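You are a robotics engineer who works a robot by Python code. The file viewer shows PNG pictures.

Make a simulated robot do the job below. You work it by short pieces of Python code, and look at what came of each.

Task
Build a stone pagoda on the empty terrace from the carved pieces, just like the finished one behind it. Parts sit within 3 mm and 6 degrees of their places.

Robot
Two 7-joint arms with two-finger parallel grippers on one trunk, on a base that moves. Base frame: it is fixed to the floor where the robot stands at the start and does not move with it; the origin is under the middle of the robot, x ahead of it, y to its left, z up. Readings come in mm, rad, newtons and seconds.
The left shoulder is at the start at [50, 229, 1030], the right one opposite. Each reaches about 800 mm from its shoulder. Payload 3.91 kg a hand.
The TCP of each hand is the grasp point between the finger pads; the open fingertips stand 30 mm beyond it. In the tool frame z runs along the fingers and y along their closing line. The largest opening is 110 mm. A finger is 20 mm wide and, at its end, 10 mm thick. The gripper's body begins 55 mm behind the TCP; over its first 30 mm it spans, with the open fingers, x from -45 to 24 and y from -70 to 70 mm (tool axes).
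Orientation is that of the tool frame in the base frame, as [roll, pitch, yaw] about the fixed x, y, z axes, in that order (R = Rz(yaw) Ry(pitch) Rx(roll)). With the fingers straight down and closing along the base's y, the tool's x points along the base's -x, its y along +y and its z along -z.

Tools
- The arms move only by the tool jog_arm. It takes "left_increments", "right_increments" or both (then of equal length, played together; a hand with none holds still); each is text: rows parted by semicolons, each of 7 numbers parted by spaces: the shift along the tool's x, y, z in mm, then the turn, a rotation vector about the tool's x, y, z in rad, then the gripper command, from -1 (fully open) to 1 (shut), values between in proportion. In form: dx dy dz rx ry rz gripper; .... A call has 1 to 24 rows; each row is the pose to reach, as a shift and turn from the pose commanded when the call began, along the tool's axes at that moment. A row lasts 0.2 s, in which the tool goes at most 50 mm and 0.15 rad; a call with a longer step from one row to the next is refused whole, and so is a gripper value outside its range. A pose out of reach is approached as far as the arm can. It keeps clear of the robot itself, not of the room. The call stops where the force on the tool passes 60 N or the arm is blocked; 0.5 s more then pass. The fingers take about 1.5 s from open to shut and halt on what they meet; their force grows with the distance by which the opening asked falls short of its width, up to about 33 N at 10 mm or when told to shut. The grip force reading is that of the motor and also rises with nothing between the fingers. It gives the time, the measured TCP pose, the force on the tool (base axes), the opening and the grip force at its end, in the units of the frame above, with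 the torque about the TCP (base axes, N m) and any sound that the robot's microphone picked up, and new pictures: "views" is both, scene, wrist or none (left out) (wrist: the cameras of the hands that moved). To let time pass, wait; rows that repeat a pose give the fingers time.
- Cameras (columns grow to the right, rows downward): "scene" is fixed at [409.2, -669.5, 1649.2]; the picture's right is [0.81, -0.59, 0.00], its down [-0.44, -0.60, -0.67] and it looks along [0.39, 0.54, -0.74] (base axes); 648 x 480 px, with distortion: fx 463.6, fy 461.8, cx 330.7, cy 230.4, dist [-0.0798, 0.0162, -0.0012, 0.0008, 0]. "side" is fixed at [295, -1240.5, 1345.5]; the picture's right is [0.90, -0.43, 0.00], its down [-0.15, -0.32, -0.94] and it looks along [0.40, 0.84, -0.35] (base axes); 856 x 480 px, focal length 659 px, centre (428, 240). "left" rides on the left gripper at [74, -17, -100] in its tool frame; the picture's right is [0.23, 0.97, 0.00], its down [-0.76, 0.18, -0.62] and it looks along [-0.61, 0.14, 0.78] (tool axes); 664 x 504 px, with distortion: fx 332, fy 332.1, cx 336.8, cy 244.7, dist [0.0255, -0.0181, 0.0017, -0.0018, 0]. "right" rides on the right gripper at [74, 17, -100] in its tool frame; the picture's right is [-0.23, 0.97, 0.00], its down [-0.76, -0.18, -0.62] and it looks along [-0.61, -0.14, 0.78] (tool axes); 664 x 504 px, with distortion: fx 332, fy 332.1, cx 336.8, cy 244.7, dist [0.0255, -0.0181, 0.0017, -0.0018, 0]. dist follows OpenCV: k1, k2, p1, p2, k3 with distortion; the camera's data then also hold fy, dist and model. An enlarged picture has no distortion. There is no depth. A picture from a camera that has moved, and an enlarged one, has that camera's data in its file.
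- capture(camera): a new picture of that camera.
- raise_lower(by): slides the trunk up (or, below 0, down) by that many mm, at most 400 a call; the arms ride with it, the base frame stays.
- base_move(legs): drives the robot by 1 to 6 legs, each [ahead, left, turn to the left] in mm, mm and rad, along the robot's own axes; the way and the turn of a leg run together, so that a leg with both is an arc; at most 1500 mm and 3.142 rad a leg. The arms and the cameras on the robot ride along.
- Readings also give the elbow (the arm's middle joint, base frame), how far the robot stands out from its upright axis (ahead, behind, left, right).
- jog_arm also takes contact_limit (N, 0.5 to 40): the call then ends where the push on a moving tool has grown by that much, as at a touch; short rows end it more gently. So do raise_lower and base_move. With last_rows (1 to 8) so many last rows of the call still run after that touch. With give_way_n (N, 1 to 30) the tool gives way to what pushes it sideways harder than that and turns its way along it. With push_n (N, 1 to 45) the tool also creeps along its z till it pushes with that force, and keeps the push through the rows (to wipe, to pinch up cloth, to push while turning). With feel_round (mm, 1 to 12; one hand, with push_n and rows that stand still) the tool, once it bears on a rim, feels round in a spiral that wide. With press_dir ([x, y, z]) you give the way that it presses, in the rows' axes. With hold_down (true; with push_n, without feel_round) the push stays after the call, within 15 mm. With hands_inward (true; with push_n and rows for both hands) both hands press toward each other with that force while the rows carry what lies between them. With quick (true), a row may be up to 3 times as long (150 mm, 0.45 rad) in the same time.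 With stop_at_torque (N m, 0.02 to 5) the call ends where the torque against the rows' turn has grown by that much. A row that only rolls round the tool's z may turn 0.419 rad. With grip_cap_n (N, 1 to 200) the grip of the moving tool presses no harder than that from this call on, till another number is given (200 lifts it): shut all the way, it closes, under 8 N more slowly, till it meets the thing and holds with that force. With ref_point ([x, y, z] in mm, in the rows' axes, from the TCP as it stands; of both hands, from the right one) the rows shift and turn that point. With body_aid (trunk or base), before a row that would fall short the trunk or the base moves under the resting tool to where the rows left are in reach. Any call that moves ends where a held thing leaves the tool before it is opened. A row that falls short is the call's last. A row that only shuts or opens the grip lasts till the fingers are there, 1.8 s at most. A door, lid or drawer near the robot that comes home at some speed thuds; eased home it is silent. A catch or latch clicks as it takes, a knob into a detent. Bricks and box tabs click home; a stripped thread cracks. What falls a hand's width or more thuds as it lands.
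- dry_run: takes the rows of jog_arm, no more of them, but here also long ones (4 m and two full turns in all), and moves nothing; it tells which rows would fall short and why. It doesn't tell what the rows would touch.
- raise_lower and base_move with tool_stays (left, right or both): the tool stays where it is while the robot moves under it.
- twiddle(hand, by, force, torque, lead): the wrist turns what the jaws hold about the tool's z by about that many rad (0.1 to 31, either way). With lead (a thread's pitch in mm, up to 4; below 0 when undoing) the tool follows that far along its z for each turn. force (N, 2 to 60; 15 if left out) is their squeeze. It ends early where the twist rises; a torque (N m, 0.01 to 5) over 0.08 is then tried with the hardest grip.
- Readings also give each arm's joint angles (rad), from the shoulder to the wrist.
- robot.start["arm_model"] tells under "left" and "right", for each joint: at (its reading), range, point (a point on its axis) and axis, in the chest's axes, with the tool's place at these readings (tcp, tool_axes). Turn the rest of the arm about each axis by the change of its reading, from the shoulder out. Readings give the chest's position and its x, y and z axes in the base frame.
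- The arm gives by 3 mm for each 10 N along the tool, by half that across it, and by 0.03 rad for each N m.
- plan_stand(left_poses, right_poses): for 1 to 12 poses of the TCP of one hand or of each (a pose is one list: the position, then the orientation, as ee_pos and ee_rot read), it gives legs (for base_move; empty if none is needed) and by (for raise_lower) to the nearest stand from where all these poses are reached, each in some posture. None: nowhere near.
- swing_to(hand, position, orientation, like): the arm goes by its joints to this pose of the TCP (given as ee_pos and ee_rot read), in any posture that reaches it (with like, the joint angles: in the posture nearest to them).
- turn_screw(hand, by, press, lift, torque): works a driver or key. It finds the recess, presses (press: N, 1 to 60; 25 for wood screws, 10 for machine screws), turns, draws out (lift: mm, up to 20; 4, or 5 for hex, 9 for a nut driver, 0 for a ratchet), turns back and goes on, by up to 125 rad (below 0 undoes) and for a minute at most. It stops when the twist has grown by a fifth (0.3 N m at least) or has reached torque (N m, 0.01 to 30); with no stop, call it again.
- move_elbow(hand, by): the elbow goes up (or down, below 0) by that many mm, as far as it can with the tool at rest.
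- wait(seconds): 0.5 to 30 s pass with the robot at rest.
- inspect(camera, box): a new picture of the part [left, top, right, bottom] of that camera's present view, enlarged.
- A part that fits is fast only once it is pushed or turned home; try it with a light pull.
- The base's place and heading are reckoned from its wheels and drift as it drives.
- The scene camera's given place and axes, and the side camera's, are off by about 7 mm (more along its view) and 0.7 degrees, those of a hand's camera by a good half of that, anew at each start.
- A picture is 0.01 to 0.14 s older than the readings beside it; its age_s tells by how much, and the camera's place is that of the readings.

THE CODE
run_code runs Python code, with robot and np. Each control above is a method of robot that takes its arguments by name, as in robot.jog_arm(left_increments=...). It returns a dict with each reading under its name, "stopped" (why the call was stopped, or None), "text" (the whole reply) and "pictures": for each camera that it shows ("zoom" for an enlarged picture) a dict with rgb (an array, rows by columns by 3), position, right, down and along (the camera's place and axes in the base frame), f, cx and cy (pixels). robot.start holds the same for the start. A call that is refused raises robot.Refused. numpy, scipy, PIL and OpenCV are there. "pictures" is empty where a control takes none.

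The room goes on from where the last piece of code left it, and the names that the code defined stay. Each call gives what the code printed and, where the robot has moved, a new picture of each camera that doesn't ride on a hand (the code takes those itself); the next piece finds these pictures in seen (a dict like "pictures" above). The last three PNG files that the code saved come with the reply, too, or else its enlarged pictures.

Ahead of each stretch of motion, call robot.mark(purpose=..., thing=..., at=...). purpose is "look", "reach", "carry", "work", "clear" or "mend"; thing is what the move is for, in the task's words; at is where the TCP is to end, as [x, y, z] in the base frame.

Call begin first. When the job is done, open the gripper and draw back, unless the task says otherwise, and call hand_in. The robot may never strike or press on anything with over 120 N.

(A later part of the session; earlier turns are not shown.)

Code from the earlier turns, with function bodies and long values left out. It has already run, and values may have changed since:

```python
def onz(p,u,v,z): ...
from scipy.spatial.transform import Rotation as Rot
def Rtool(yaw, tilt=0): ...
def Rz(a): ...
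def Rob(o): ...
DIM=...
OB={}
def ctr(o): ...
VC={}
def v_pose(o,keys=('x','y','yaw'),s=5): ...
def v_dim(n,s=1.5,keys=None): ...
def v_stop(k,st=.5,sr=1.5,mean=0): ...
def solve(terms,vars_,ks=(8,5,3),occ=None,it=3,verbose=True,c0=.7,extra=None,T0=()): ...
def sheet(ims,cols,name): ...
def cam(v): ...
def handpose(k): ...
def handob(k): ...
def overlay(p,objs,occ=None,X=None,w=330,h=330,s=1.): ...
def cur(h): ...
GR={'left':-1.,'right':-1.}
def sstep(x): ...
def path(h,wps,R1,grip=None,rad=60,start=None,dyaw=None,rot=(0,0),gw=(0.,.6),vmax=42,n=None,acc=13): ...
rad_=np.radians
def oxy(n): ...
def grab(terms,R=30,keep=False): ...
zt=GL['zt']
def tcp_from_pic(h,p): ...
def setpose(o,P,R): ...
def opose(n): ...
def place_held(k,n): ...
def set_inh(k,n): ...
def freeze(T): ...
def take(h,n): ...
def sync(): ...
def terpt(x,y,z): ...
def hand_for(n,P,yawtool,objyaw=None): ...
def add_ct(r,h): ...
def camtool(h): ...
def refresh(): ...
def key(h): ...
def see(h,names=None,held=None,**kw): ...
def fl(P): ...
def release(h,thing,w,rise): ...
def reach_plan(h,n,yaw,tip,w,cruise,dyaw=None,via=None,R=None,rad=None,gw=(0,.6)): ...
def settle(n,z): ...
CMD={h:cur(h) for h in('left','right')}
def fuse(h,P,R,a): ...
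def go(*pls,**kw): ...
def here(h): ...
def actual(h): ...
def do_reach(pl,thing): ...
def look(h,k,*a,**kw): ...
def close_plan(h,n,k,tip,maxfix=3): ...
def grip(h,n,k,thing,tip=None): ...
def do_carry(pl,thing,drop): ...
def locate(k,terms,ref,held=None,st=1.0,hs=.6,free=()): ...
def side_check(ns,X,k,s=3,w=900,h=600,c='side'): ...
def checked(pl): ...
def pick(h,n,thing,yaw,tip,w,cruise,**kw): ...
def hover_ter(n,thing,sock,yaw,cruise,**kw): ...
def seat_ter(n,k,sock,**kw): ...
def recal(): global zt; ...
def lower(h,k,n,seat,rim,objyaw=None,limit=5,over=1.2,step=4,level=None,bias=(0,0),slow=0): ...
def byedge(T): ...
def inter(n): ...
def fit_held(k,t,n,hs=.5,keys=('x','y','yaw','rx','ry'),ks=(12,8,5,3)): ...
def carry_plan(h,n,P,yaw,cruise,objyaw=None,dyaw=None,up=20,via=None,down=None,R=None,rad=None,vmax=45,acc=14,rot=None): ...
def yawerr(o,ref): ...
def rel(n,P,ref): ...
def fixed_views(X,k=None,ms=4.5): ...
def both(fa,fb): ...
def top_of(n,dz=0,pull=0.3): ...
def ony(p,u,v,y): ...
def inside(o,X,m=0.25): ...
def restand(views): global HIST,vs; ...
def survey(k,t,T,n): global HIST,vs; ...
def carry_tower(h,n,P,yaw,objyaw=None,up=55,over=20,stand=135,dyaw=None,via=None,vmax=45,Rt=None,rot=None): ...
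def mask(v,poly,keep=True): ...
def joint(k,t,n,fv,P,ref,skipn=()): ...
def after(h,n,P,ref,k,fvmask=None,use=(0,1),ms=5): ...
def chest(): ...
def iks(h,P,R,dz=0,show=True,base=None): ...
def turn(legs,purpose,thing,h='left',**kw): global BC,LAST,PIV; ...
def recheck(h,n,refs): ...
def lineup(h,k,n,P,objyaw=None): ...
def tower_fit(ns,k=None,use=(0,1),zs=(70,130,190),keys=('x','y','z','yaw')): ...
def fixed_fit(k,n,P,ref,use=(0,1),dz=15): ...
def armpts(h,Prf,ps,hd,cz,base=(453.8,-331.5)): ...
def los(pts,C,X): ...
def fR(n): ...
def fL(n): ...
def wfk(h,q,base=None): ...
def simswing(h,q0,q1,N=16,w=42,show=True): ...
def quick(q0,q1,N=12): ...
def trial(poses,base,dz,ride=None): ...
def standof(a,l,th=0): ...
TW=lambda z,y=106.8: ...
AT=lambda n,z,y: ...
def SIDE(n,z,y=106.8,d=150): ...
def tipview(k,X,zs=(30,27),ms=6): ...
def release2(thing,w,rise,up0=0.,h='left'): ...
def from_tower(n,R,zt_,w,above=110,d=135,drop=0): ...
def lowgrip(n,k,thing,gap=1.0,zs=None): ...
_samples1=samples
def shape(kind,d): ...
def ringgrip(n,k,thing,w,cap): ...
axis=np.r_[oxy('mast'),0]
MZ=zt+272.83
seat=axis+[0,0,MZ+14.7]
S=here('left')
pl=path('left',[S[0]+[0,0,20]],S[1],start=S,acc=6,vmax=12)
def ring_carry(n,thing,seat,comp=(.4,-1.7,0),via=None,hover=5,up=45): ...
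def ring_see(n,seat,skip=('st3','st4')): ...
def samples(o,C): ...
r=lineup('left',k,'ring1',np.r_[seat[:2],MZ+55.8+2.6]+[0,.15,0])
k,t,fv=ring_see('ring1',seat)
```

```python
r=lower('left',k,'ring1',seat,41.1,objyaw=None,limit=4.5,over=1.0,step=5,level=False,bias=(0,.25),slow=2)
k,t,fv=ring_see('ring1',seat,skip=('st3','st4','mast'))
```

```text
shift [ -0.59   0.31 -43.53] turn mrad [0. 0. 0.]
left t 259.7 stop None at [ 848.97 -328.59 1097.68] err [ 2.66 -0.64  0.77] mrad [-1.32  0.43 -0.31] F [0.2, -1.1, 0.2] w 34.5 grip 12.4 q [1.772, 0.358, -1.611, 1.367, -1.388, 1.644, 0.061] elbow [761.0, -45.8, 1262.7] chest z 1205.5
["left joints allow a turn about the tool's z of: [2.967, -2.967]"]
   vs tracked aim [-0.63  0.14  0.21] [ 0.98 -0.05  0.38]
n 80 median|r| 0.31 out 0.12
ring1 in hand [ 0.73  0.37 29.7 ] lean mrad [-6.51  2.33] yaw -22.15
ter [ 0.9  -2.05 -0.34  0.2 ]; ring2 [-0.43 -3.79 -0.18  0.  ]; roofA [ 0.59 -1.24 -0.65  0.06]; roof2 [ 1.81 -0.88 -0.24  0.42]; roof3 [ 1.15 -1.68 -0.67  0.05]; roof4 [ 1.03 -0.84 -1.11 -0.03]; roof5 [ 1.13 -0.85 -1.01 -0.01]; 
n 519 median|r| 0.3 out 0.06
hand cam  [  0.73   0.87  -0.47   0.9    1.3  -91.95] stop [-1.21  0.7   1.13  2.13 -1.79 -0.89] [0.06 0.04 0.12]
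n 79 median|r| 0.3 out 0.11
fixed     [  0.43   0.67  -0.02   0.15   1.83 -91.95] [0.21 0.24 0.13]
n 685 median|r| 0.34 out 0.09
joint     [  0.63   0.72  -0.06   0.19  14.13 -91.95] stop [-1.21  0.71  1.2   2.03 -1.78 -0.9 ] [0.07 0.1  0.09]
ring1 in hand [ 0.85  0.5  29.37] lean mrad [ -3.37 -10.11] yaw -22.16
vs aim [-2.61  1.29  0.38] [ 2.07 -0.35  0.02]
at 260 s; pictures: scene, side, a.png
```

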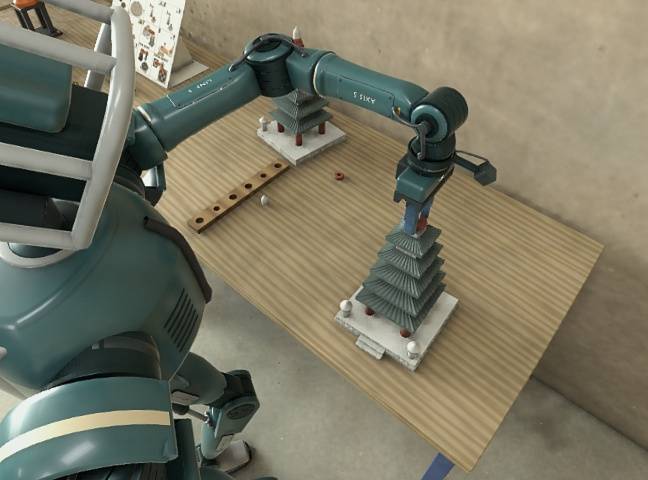

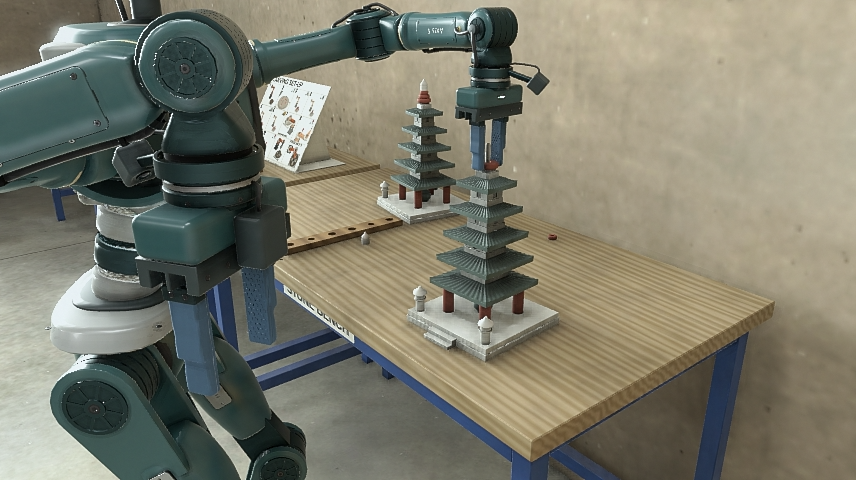

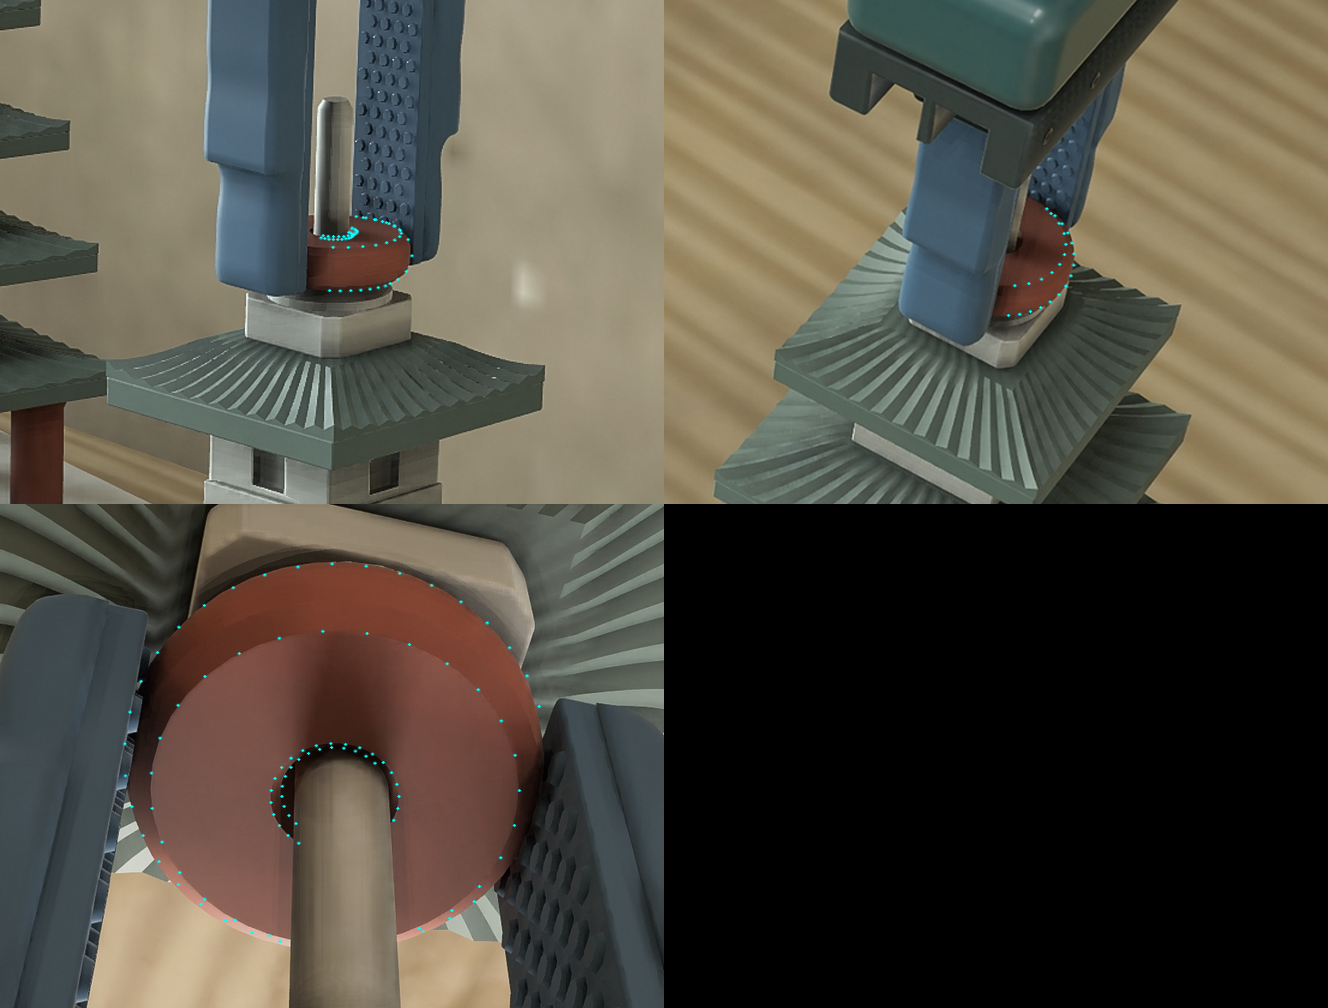

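```python
TIP=29.5
r=release2('largest ring',49,54,.3); settle('ring1',seat[2]); OB['ring1']['yaw']=0.
for n,r_,rt in(('ring2',14.9,12.1),('ring3',11.6,8.8)): DIM[n].update(r=r_,rt=rt,rh=4.5,H=10.17)
pl=checked(from_tower('ring2',Rtool(rad_(110)),TIP+4.5,48,above=90,d=150,drop=10))
r=do_reach(pl,'middle ring'); assert not r['stopped']
k,t=see('left'); T=grab(t); survey(k,t,T,'ring2'); print(handpose(k)[0][2]-zt,here('left')[0][2]-zt)
o=OB['ring2']; tu=[x for x in t if x[0]['name']=='ring2']; fv=fixed_views(ctr(o),k,6)
TU,sd=solve(tu+[(v,o) for v in fv],v_pose(o,('x','y'),1)+v_stop(k,.9,1.2)+v_dim('ring2',.4,('r','rt')),ks=(8,5,3),it=2); print(DIM['ring2'],VC[k]); set_inh(k,'ring2')
V=tower_fit(['roof5','mast','ring1'],None,zs=(290,),keys=('x','y','z'))
sheet([overlay(cam(v),[OB[n] for n in ['roof5','mast','ring1']],v['occ'],terpt(0,0,295),664,504,1.5) for v in V]+[overlay(cam(v),[o],v['occ']) for v,_ in tu],2,'a.png')
```

```text
left t 261.8 stop None at [ 848.19 -328.22 1150.39] err [-1.4   0.51 -1.09] mrad [-2.18  0.05 -8.62] F [0.6, 0.3, -0.2] w 49.5 grip 0.0 q [1.85, 0.335, -1.566, 1.3, -1.335, 1.738, 0.026] elbow [756.0, -48.1, 1288.7] chest z 1205.5
["left joints allow a turn about the tool's z of: [2.967, -3.316]"]
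   vs tracked aim [-1.4   0.51 -1.09] [-2.18  0.05 -8.62]
left 19 rows; near: {'fing-table': (4.0, 18), 'fing-ring2': (10.1, 18), 'fing-mast': (13.0, 1), 'fing-ring1': (41.5, 1.5)}
left t 266.0 stop None at [1012.49   99.07  816.94] err [-0.04  1.2   1.92] mrad [ 3.4  -4.37 -4.05] F [0.2, 0.1, -0.1] w 48.6 grip 0.1 q [1.197, 0.707, -1.642, 0.374, -1.377, 1.189, -1.258] elbow [734.5, 63.5, 1113.1] chest z 1204.7
["left joints allow a turn about the tool's z of: [1.745, -4.189]"]
   vs tracked aim [-0.04  1.2   1.92] [ 3.4  -4.37 -4.05]
ring2 [ 1.22 -0.3  -2.04  0.  ]; 
n 120 median|r| 0.7 out 0.13
stop [-0.85  0.18  2.17 -0.03 -0.01 -0.  ]
{(0, '+x'): (7, -1.0), (0, '+y'): (7, -1.2), (0, '-x'): (7, -1.0), (0, '-y'): (7, -0.6), (1, '+x'): (11, 1.7), (1, '+y'): (10, -1.7), (1, '-x'): (9, -0.4), (1, '-y'): (9, 0.0), (2, '+x'): (7, 0.5), (2, '+y'): (6, 1.2), (2, '-x'): (7, 1.2), (2, '-y'): (7, 0.6), (3, '+x'): (6, -0.5), (3, '+y'): (7, 0.4), (3, '-x'): (7, 0.4), (3, '-y'): (6, -0.5)}
ring2 in hand [ 0.44  1.17 35.24] lean mrad [-0.04 -4.87] yaw -19.85
35.241566566054416 34.57633022162122
n 280 median|r| 0.49 out 0.18
{'r': np.float64(14.806011508665833), 'rh': 4.5, 'H': 10.17, 'rt': np.float64(11.950469735474444)} [-1.58  0.53  1.32 -0.08 -0.03 -0.  ]
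ring2 in hand [ 0.95  1.04 34.39] lean mrad [ 0.01 -4.87] yaw -19.85
n 725 median|r| 0.37 out 0.08
   roof5 [ -0.53  -0.43 255.72   0.     0.    -0.37]
   mast [ -0.14  -0.38 272.83   0.     0.    -3.47]
   ring1 [   0.33   -0.23  287.47    0.      0.   -292.58]
at 266 s; pictures: scene, side, a.png
```

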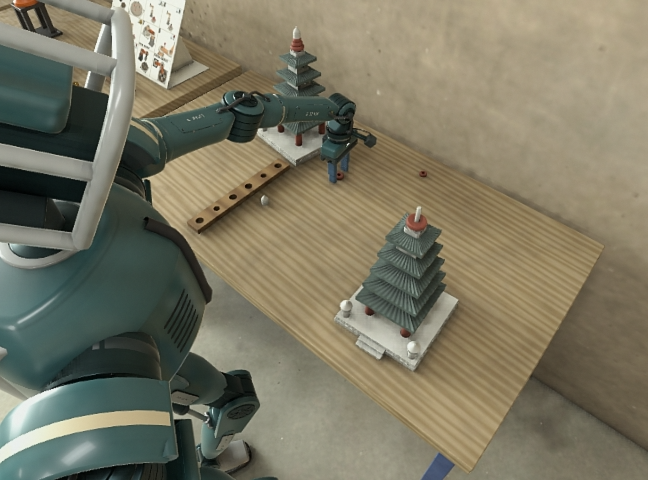

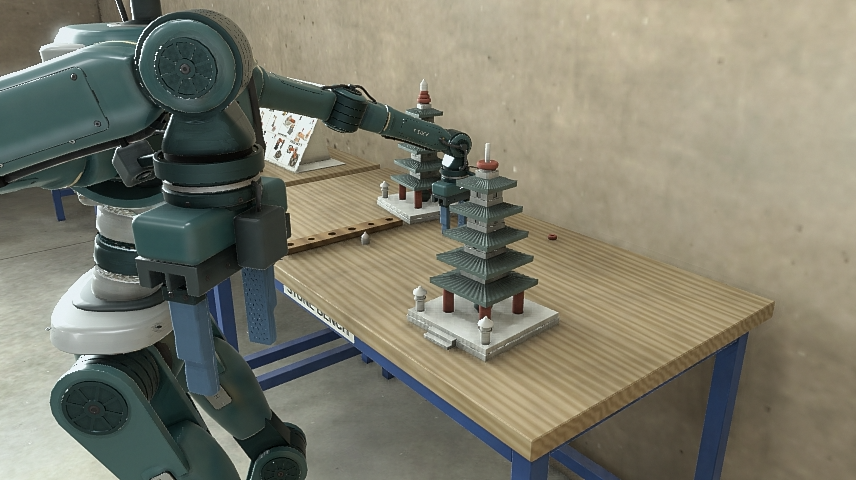

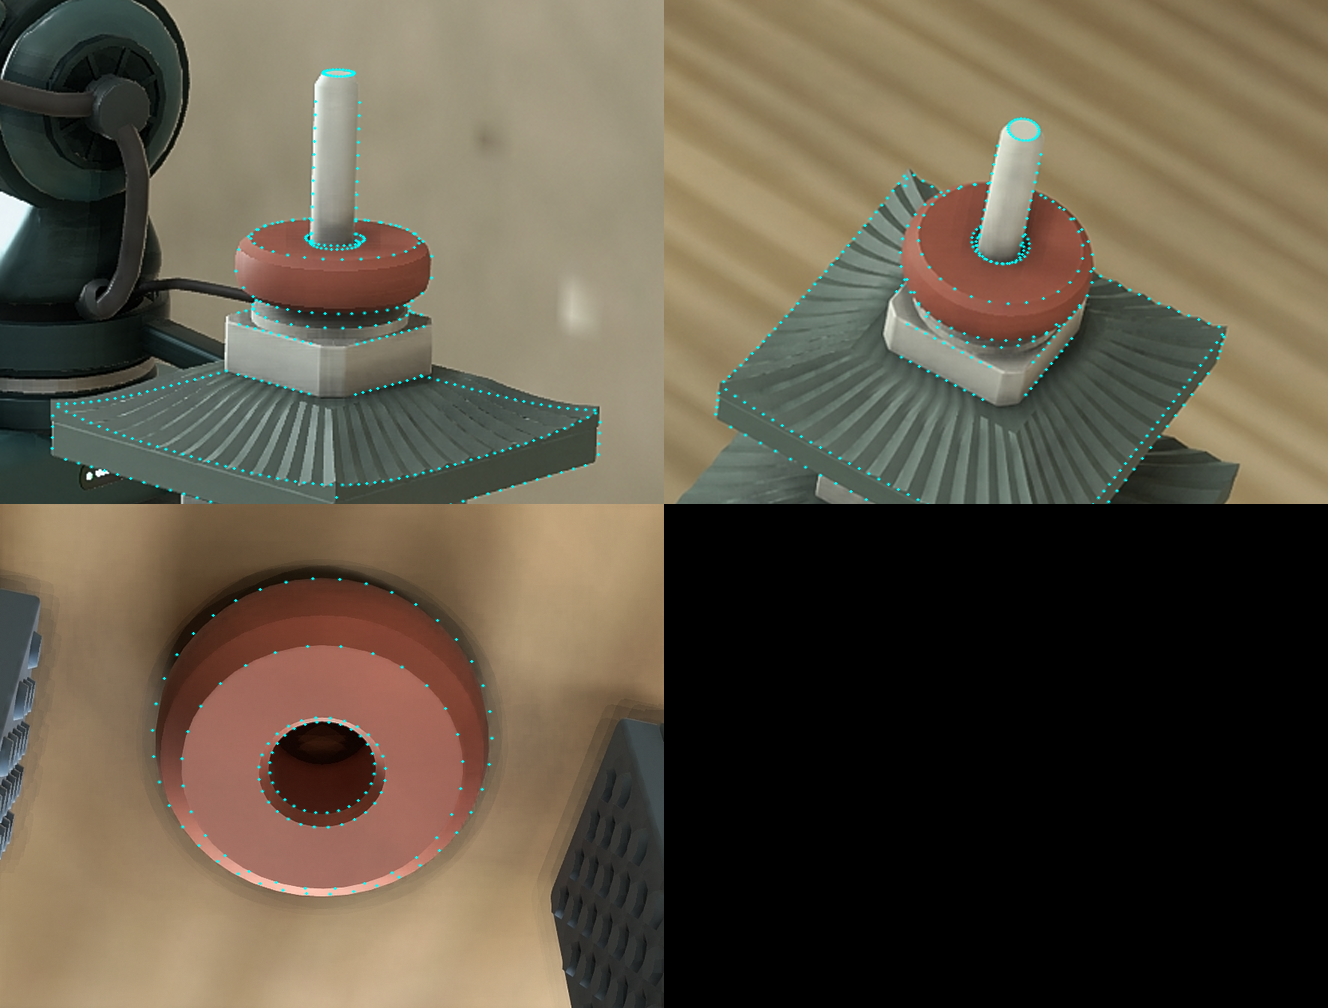

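```python
r=ringgrip('ring2',k,'middle ring',36,14)
k,t=see('left',held='ring2'); fit_held(k,t,'ring2',keys=('x','y','rx','ry'))
sheet([overlay(cam(v),[OB['ring2']],v['occ']) for v,_ in t if v['name']=='ring2'],1,'a.png')
```

```text
left t 268.0 stop stopped in row 6 (left hand): the force on the tool changed by as much as was asked; the commanded pose now lies on the row's line, as far along as the tool got at [1013.09   96.87  810.63] err [ 1.22 -0.11  1.94] mrad [-1.11 -2.2   1.17] F [0.1, -0.3, -0.6] w 36.2 grip 0.1 q [1.185, 0.695, -1.639, 0.354, -1.374, 1.182, -1.267] elbow [736.1, 61.9, 1108.3] chest z 1204.6
["left joints allow a turn about the tool's z of: [1.745, -4.189]", "stopped in row 6 (left hand): the force on the tool changed by as much as was asked; the commanded pose now lies on the row's line, as far along as the tool got"]
ring2 [ 1.54 -1.6  -0.8   0.  ]; 
n 119 median|r| 0.52 out 0.15
stop [-1.08  1.11  0.93 -0.08 -0.03  0.  ]
{(0, '+x'): (7, -0.5), (0, '+y'): (7, -1.0), (0, '-x'): (7, -1.0), (0, '-y'): (7, 0.1), (1, '+x'): (8, 1.9), (1, '+y'): (11, -2.0), (1, '-x'): (8, -0.7), (1, '-y'): (10, 0.6), (2, '+x'): (7, -0.2), (2, '+y'): (7, 0.4), (2, '-x'): (6, 0.1), (2, '-y'): (7, -0.2), (3, '+x'): (6, 0.1), (3, '+y'): (7, 0.7), (3, '-x'): (7, 0.6), (3, '-y'): (7, 0.1)}
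ring2 in hand [ 0.48 -0.14 29.3 ] lean mrad [ 0.28 -4.66] yaw -19.84
TCP above table 29.29749922499252
left t 268.8 stop None at [1013.09   96.97  810.73] err [-0.   0.1  0.1] mrad [ 2.56 -1.2  -0.  ] F [0.2, 0.1, 0.3] w 28.3 grip 11.4 q [1.187, 0.696, -1.639, 0.358, -1.374, 1.18, -1.264] elbow [736.1, 61.9, 1108.3] chest z 1204.7
["left joints allow a turn about the tool's z of: [1.745, -4.189]"]
   vs tracked aim [-0.   0.1  0.1] [ 2.56 -1.2  -0.  ]
n 116 median|r| 0.46 out 0.09
ring2 in hand [ 0.53  0.39 29.37] lean mrad [16.   -7.61] yaw -19.84
at 269 s; pictures: scene, side, a.png
```

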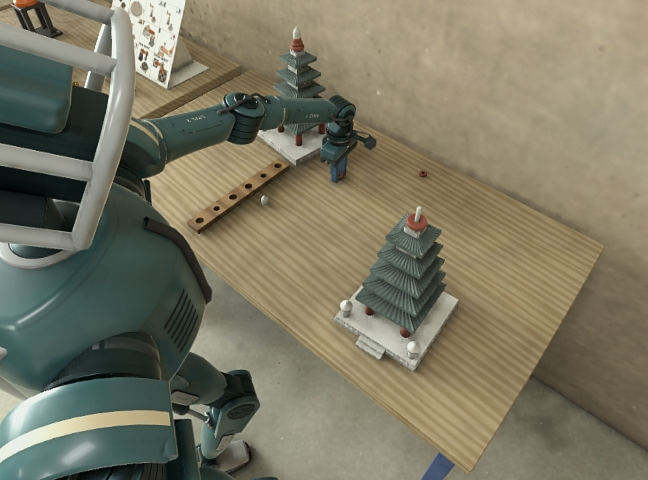

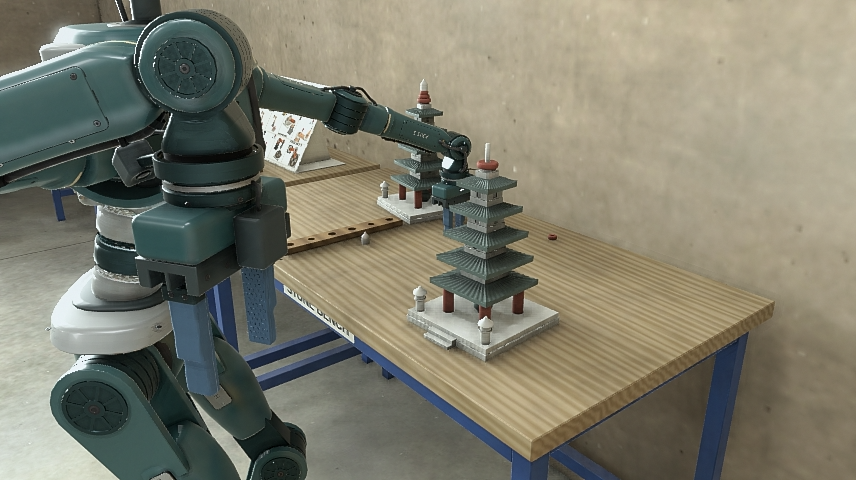

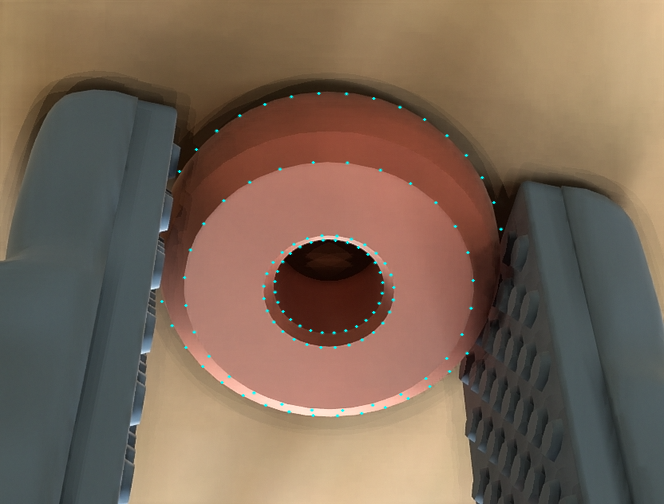

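```python
def flat_inh(k,t,n):
    o=OB[n]; o['rx']=o['ry']=0.; o.pop('R',None); set_inh(k,n); fit_held(k,t,n,keys=('x','y'))
flat_inh(k,t,'ring2')
CMD['left']=(CMD['left'][0],Rot.from_rotvec(np.array([1.11,2.2,-1.17])/1000).as_matrix()@CMD['left'][1])
def ring_carry(n,thing,seat,comp=(.6,-1.2,0),via=None,hover=5,up=60,yaw=106.8,run=True):
    hov=np.r_[seat[:2],MZ+55.8+hover]+comp
    pl=carry_tower('left',n,hov,yaw,up=up,over=16,stand=120,vmax=42,via=via)
    P0,R0=pl['start']; g=GR['left']; rows=[x for i,x in enumerate(pl['rows']) if i>0]      # a gentler start off the table
    z1=rows[0][0][2]-P0[2]; pl['rows']=[(P0+[0,0,z1*f],R0,g) for f in (.08,.27,.57)]+rows; checked(pl)
    print([round(float(np.linalg.norm(b[0]-a[0]))) for a,b in zip([pl['start']]+pl['rows'][:-1],pl['rows'])])
    if not run: return pl
    r=do_carry(pl,thing,hov[2]-seat[2]); assert not r['stopped']; return r
axis=np.r_[oxy('mast'),0]; seat=axis+[0,0,zt+287.5+10.15]
r=ring_carry('ring2','middle ring',seat)
k,t,fv=ring_see('ring2',seat)
```

```text
ring2 in hand [ 0.53  0.39 29.37] lean mrad [-0.13 -5.44] yaw -19.84
n 115 median|r| 0.47 out 0.13
ring2 in hand [ 0.81  0.34 29.23] lean mrad [-0.13 -5.44] yaw -19.84
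left 18 rows; near: {'fing-table': (7.6, 0), 'held-table': (8.4, 0), 'held-mast': (9.1, 17), 'fing-mast': (11.5, 17), 'fing-ring1': (36.3, 17), 'held-ring1': (37.3, 17)}
[2, 6, 9, 13, 36, 42, 42, 42, 42, 42, 42, 42, 42, 42, 42, 42, 39, 29, 17, 7]
left t 273.4 stop None at [ 846.59 -328.22 1144.59] err [-0.1   0.58  0.71] mrad [-0.19 -0.88 -3.2 ] F [-0.1, 0.4, 0.7] w 28.3 grip 12.0 q [1.838, 0.342, -1.559, 1.326, -1.358, 1.73, 0.045] elbow [755.6, -47.1, 1283.3] chest z 1204.7
["left joints allow a turn about the tool's z of: [2.967, -2.967]"]
   vs tracked aim [-0.1   0.58  0.71] [-0.19 -0.88 -3.2 ]
n 114 median|r| 0.53 out 0.05
ring2 in hand [ 0.69  0.45 29.46] lean mrad [  7.03 -12.19] yaw -19.84
ter [ 0.01 -1.43  0.05  0.01]; mast [-0.05 -1.26  0.18  0.27]; ring1 [-0.1  -0.96 -0.54  0.  ]; roofA [-0.24 -1.41 -0.1  -0.09]; roof2 [ 1.51 -0.83  0.06  0.27]; roof3 [ 0.05 -1.81  0.17 -0.09]; roof4 [-0.05 -1.18 -0.09 -0.14]; roof5 [-0.14 -1.34  0.29 -0.07]; 
n 537 median|r| 0.35 out 0.07
hand cam  [ -0.19   0.76  35.34   9.12   6.86 -54.53] stop [ 0.01  1.16 -0.07  0.88 -0.57  0.95] [0.05 0.07 0.14]
n 88 median|r| 0.29 out 0.11
fixed     [ -0.58   0.79  35.55   8.08   6.83 -54.53] [0.22 0.23 0.1 ]
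n 735 median|r| 0.38 out 0.07
joint     [ -0.23   0.71  35.49   8.13  11.83 -54.53] stop [ 0.01  1.16 -0.03  0.84 -0.57  0.94] [0.06 0.08 0.07]
ring2 in hand [ 0.72  0.5  29.35] lean mrad [  7.55 -17.23] yaw -19.84
vs aim [-0.67  1.56 -0.6 ] [ 4.23 -1.38 -0.39]
at 273 s; pictures: scene, side, a.png
```

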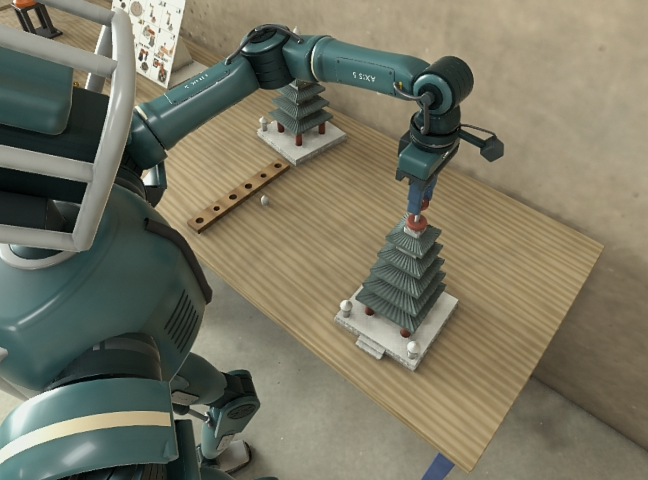

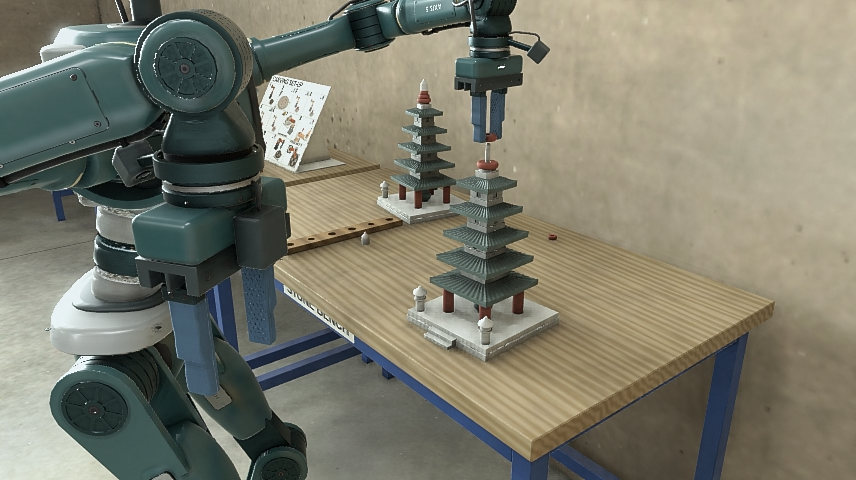

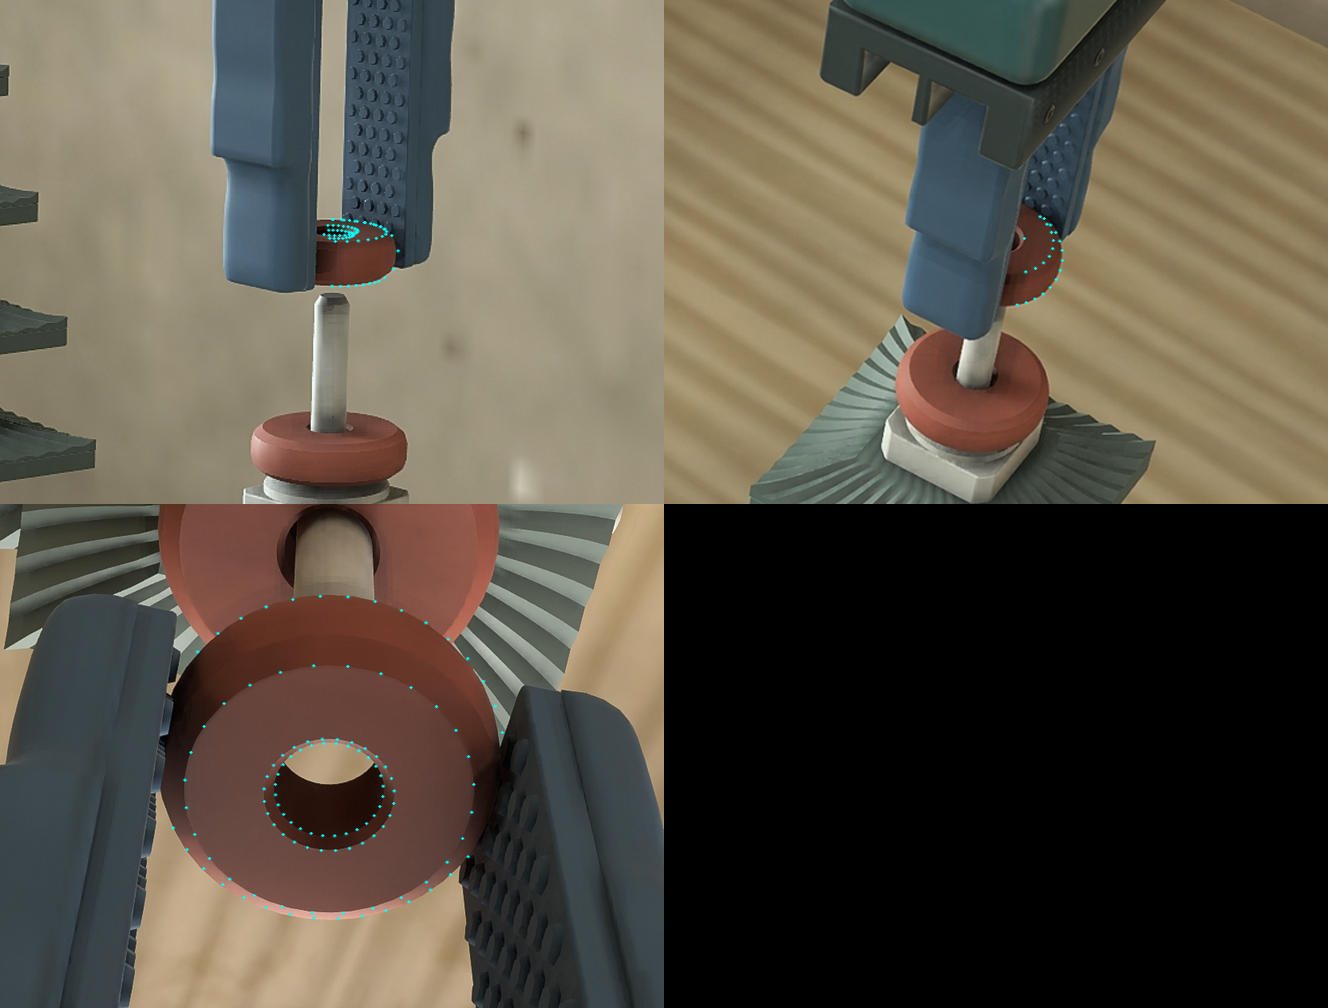

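```python
r=lower('left',k,'ring2',seat,31.0,objyaw=None,limit=4.5,over=1.0,step=5,level=False,bias=(-.25,0),slow=2)
k,t,fv=ring_see('ring2',seat,skip=('st3','st4','mast','ring1'))
```

```text
shift [ -0.02  -0.71 -35.49] turn mrad [0. 0. 0.]
left t 275.7 stop None at [ 845.67 -329.8  1107.39] err [-0.3  -2.04  0.37] mrad [-4.36  0.81 -3.74] F [-0.6, -0.4, 0.2] w 28.3 grip 12.0 q [1.78, 0.356, -1.583, 1.37, -1.396, 1.67, 0.066] elbow [760.6, -45.1, 1261.3] chest z 1204.7
["left joints allow a turn about the tool's z of: [2.967, -2.967]"]
   vs tracked aim [-0.92 -0.33 -0.23] [-0.13 -0.58 -4.13]
n 82 median|r| 0.44 out 0.06
ring2 in hand [ 0.65  0.44 29.45] lean mrad [  9.2  -10.73] yaw -19.84
ter [ 0.5  -1.29  0.22  0.05]; roofA [ 0.17 -0.71  0.04 -0.05]; roof2 [ 1.16 -0.31 -0.28  0.33]; roof3 [ 0.52 -0.82 -0.02 -0.26]; roof4 [ 0.41 -0.35  0.19 -0.1 ]; roof5 [ 0.36 -0.48  0.54 -0.07]; 
n 412 median|r| 0.31 out 0.11
hand cam  [ -1.29  -0.8   -0.46  11.12   7.36 -56.91] stop [-0.41  0.37 -0.48  1.08 -0.53  0.26] [0.06 0.07 0.15]
n 74 median|r| 0.45 out 0.15
fixed     [ -1.18  -0.47   0.48  10.62   7.73 -56.91] [0.26 0.23 0.15]
n 534 median|r| 0.35 out 0.13
joint     [ -1.23  -0.63   0.58   4.58  13.48 -56.91] stop [-0.42  0.38 -0.44  1.04 -0.56  0.24] [0.1  0.13 0.11]
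ring2 in hand [ 0.51  0.33 28.44] lean mrad [  4.73 -18.47] yaw -19.84
vs aim [-1.66  0.85  0.07] [ 3.7  -0.1  -2.77]
at 276 s; pictures: scene, side, a.png
```

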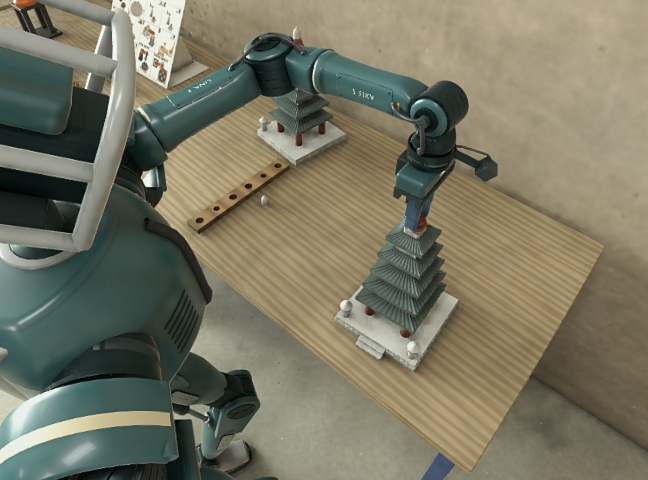

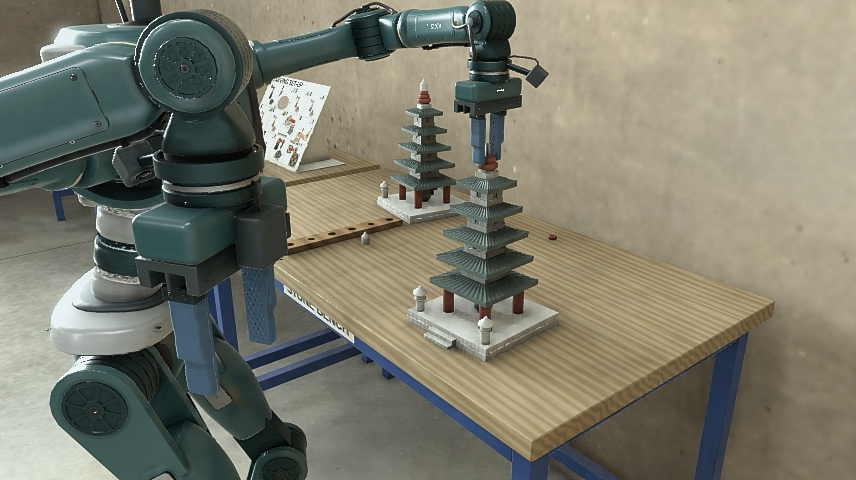

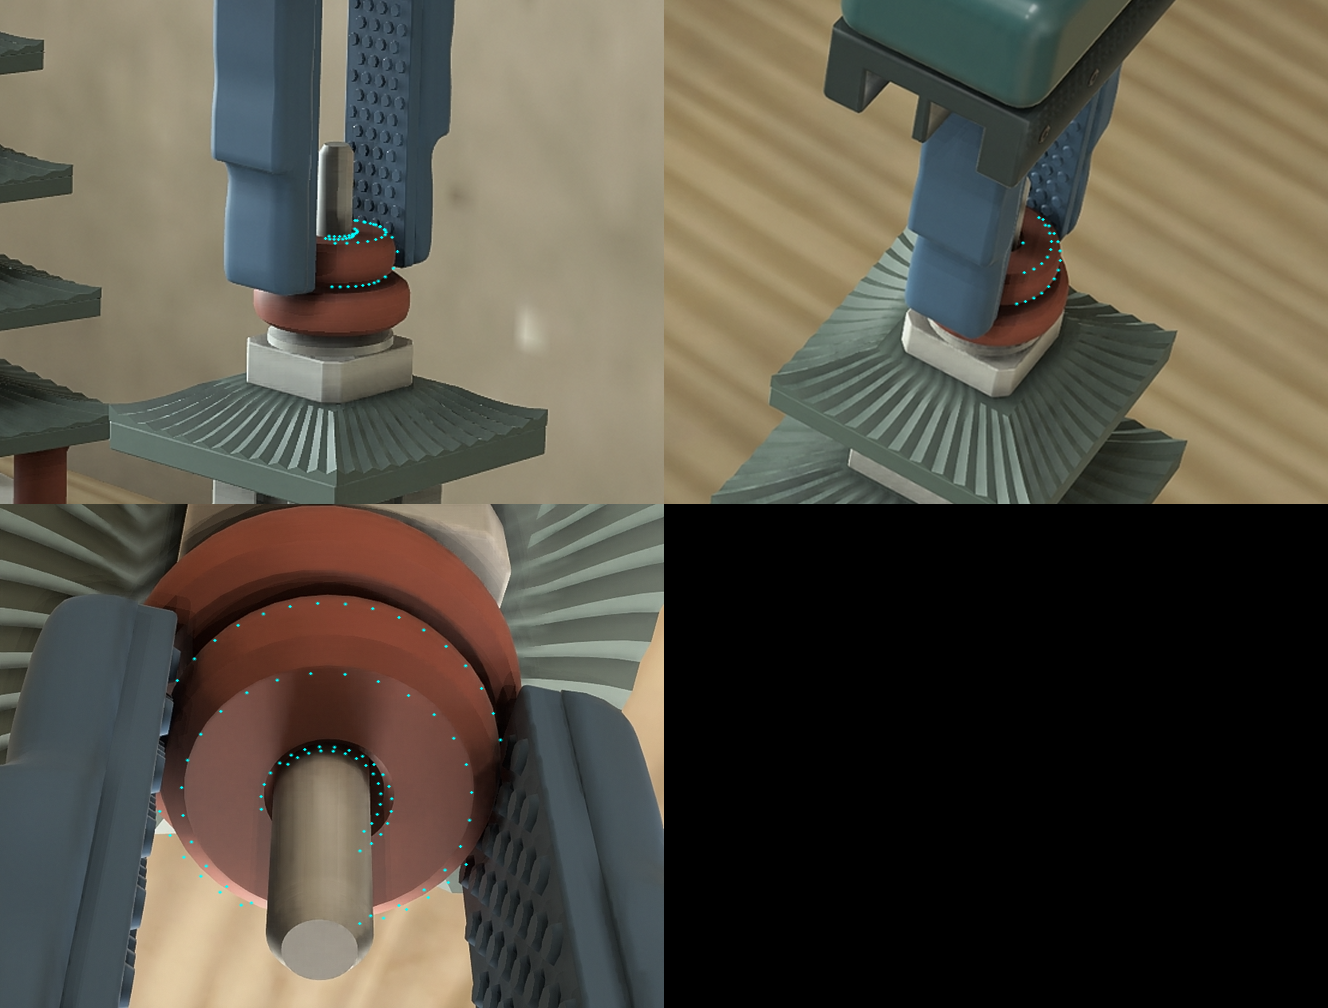

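```python
S=here('left'); d=np.array([1.1,.6,-.7])
r=go(dict(h='left',start=S,rows=[(S[0]+d*[.6,.6,.1],S[1],GR['left']),(S[0]+d,S[1],GR['left'])]),contact_limit=4.5)
k,t,fv=ring_see('ring2',seat,skip=('st3','st4','mast','ring1'))
```

```text
left t 276.4 stop None at [ 846.97 -329.3  1107.89] err [-0.72 -0.42  0.97] mrad [-0.13 -0.58 -4.13] F [0.4, -0.4, 0.1] w 28.3 grip 10.8 q [1.78, 0.358, -1.583, 1.368, -1.396, 1.67, 0.061] elbow [760.6, -45.1, 1261.3] chest z 1204.6
["left joints allow a turn about the tool's z of: [2.967, -2.967]"]
   vs tracked aim [-0.72 -0.42  0.97] [-0.13 -0.58 -4.13]
n 88 median|r| 0.51 out 0.08
ring2 in hand [ 0.71  0.44 29.31] lean mrad [  8.62 -12.99] yaw -19.84
ter [ 0.66 -2.58 -0.06  0.06]; roofA [ 0.31 -1.72 -0.27 -0.09]; roof2 [ 1.47 -1.27 -0.28  0.29]; roof3 [ 0.82 -2.04 -0.08 -0.08]; roof4 [ 0.71 -1.26 -0.28 -0.14]; roof5 [ 0.7  -1.32  0.01 -0.11]; 
n 413 median|r| 0.3 out 0.08
hand cam  [  0.04  -0.02  -0.21   9.62   9.21 -57.3 ] stop [-0.79  1.18  0.08  1.85 -1.29  0.71] [0.06 0.07 0.15]
n 73 median|r| 0.25 out 0.08
fixed     [ -0.19   0.01  -0.28   9.38   9.15 -57.3 ] [0.22 0.23 0.13]
n 569 median|r| 0.33 out 0.08
joint     [ -0.04   0.03  -0.33   7.52  11.16 -57.3 ] stop [-0.8   1.18  0.11  1.82 -1.36  0.71] [0.08 0.1  0.09]
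ring2 in hand [ 0.64  0.49 29.46] lean mrad [  7.22 -15.51] yaw -19.84
vs aim [-1.45  1.08  0.88] [ 3.41 -0.29 -3.16]
at 276 s; pictures: scene, side, a.png
```

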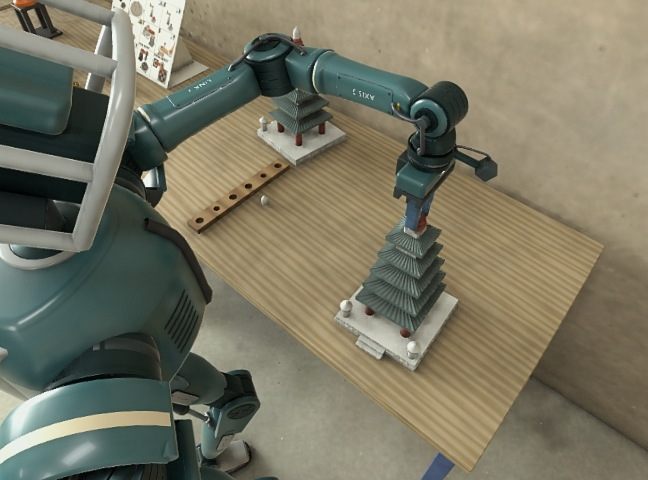

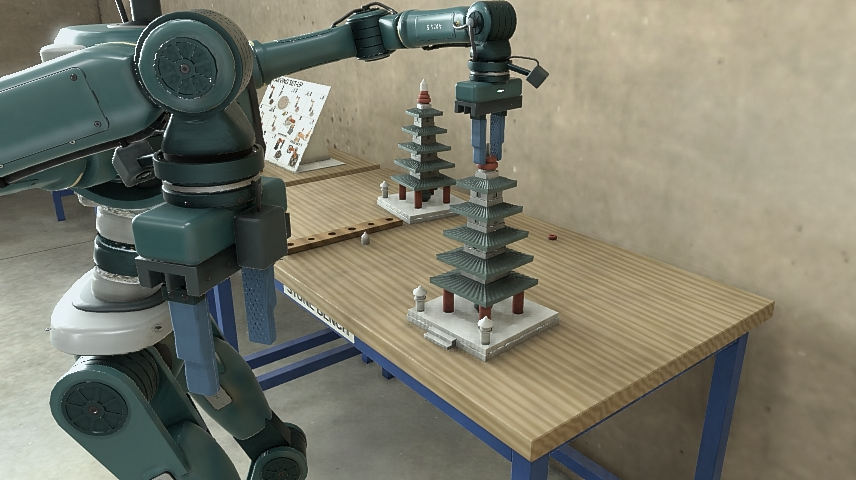

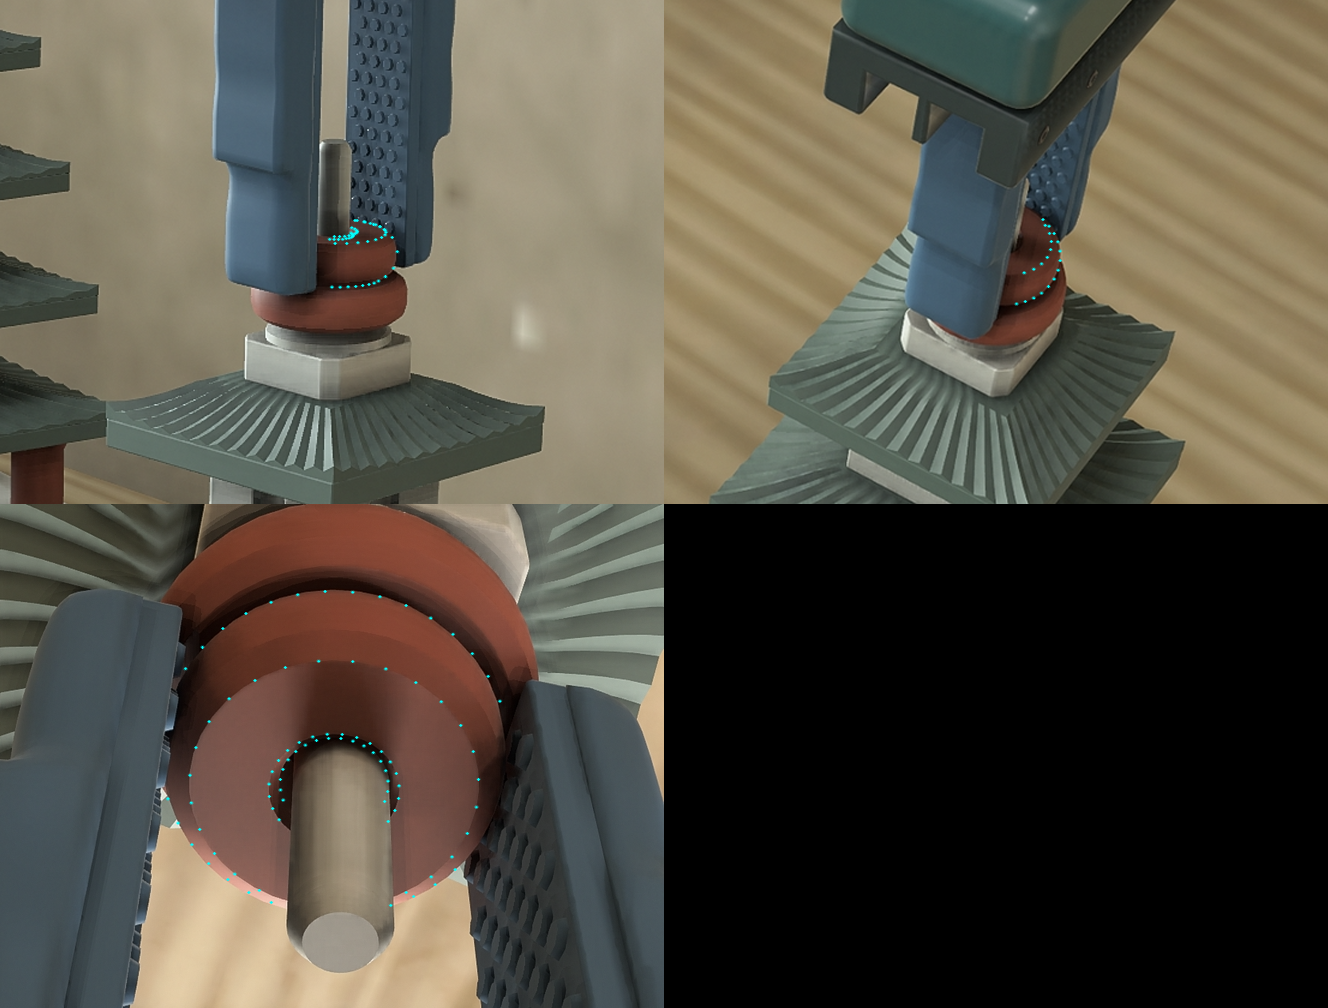

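```python
r=release2('middle ring',42,48,.5); settle('ring2',zt+297.4); OB['ring2']['yaw']=0.
v0=dict(p=seen['scene'],cam='scene'); v1=dict(p=seen['side'],cam='side')
print('table',onz(cam(v0),471,470,zt),onz(cam(v0),200,257,zt),onz(cam(v1),531,440,zt),onz(cam(v1),290,268,zt))
PT=lambda x,y,z,yaw:(np.array([x,y,zt+z],float),Rtool(rad_(yaw)))
for bx,by,hd,dz in [(470,-239,-35,0),(457,-223,-40,0),(484,-253,-30,0),(462,-253,-30,-70),(475,-280,-35,0),(450,-280,-45,0)]:
    b2=np.array([bx,by,rad_(hd)]); sh=np.array([bx,by])+(Rz(b2[2])@[50,229,0])[:2]
    s3=[PT(1000,-200,370,107),AT('ring3',110,107),AT('ring3',29,107),AT('ring3',100,107),SIDE('ring3',380),TW(380),TW(335),TW(380),PT(920,-180,370,115),PT(920,-10,230,130),AT('fin',110,145),AT('fin',33,145),AT('fin',100,145),PT(920,-10,230,130),PT(920,-180,370,115),TW(385)]
    print(bx,by,hd,dz,sh.round(),round(np.linalg.norm(sh-oxy('ring3'))),trial(s3,b2,dz)[:230])
```

```text
left t 278.3 stop None at [ 846.1  -328.63 1155.39] err [-1.59  0.25  0.47] mrad [-0.13 -0.58 -4.13] F [-0.7, 0.0, -0.2] w 42.5 grip 0.2 q [1.852, 0.335, -1.543, 1.309, -1.349, 1.754, 0.04] elbow [756.1, -49.5, 1286.1] chest z 1204.7
["left joints allow a turn about the tool's z of: [2.967, -2.967]"]
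   vs tracked aim [-1.59  0.25  0.47] [-0.13 -0.58 -4.13]
table [ 734.53 -648.28  781.01] [570.99  69.04 781.01] [ 736.44 -647.25  781.01] [594.09  66.11 781.01]
470 -239 -35 0 [642. -80.] 568 every row is in reach
457 -223 -40 0 [643. -80.] 568 every row is in reach
484 -253 -30 0 [642. -80.] 568 every row is in reach
462 -253 -30 -70 [620. -80.] 590 every row is in reach
475 -280 -35 0 [ 647. -121.] 568 every row is in reach
450 -280 -45 0 [ 647. -153.] 573 every row is in reach
at 278 s; pictures: scene, side
```

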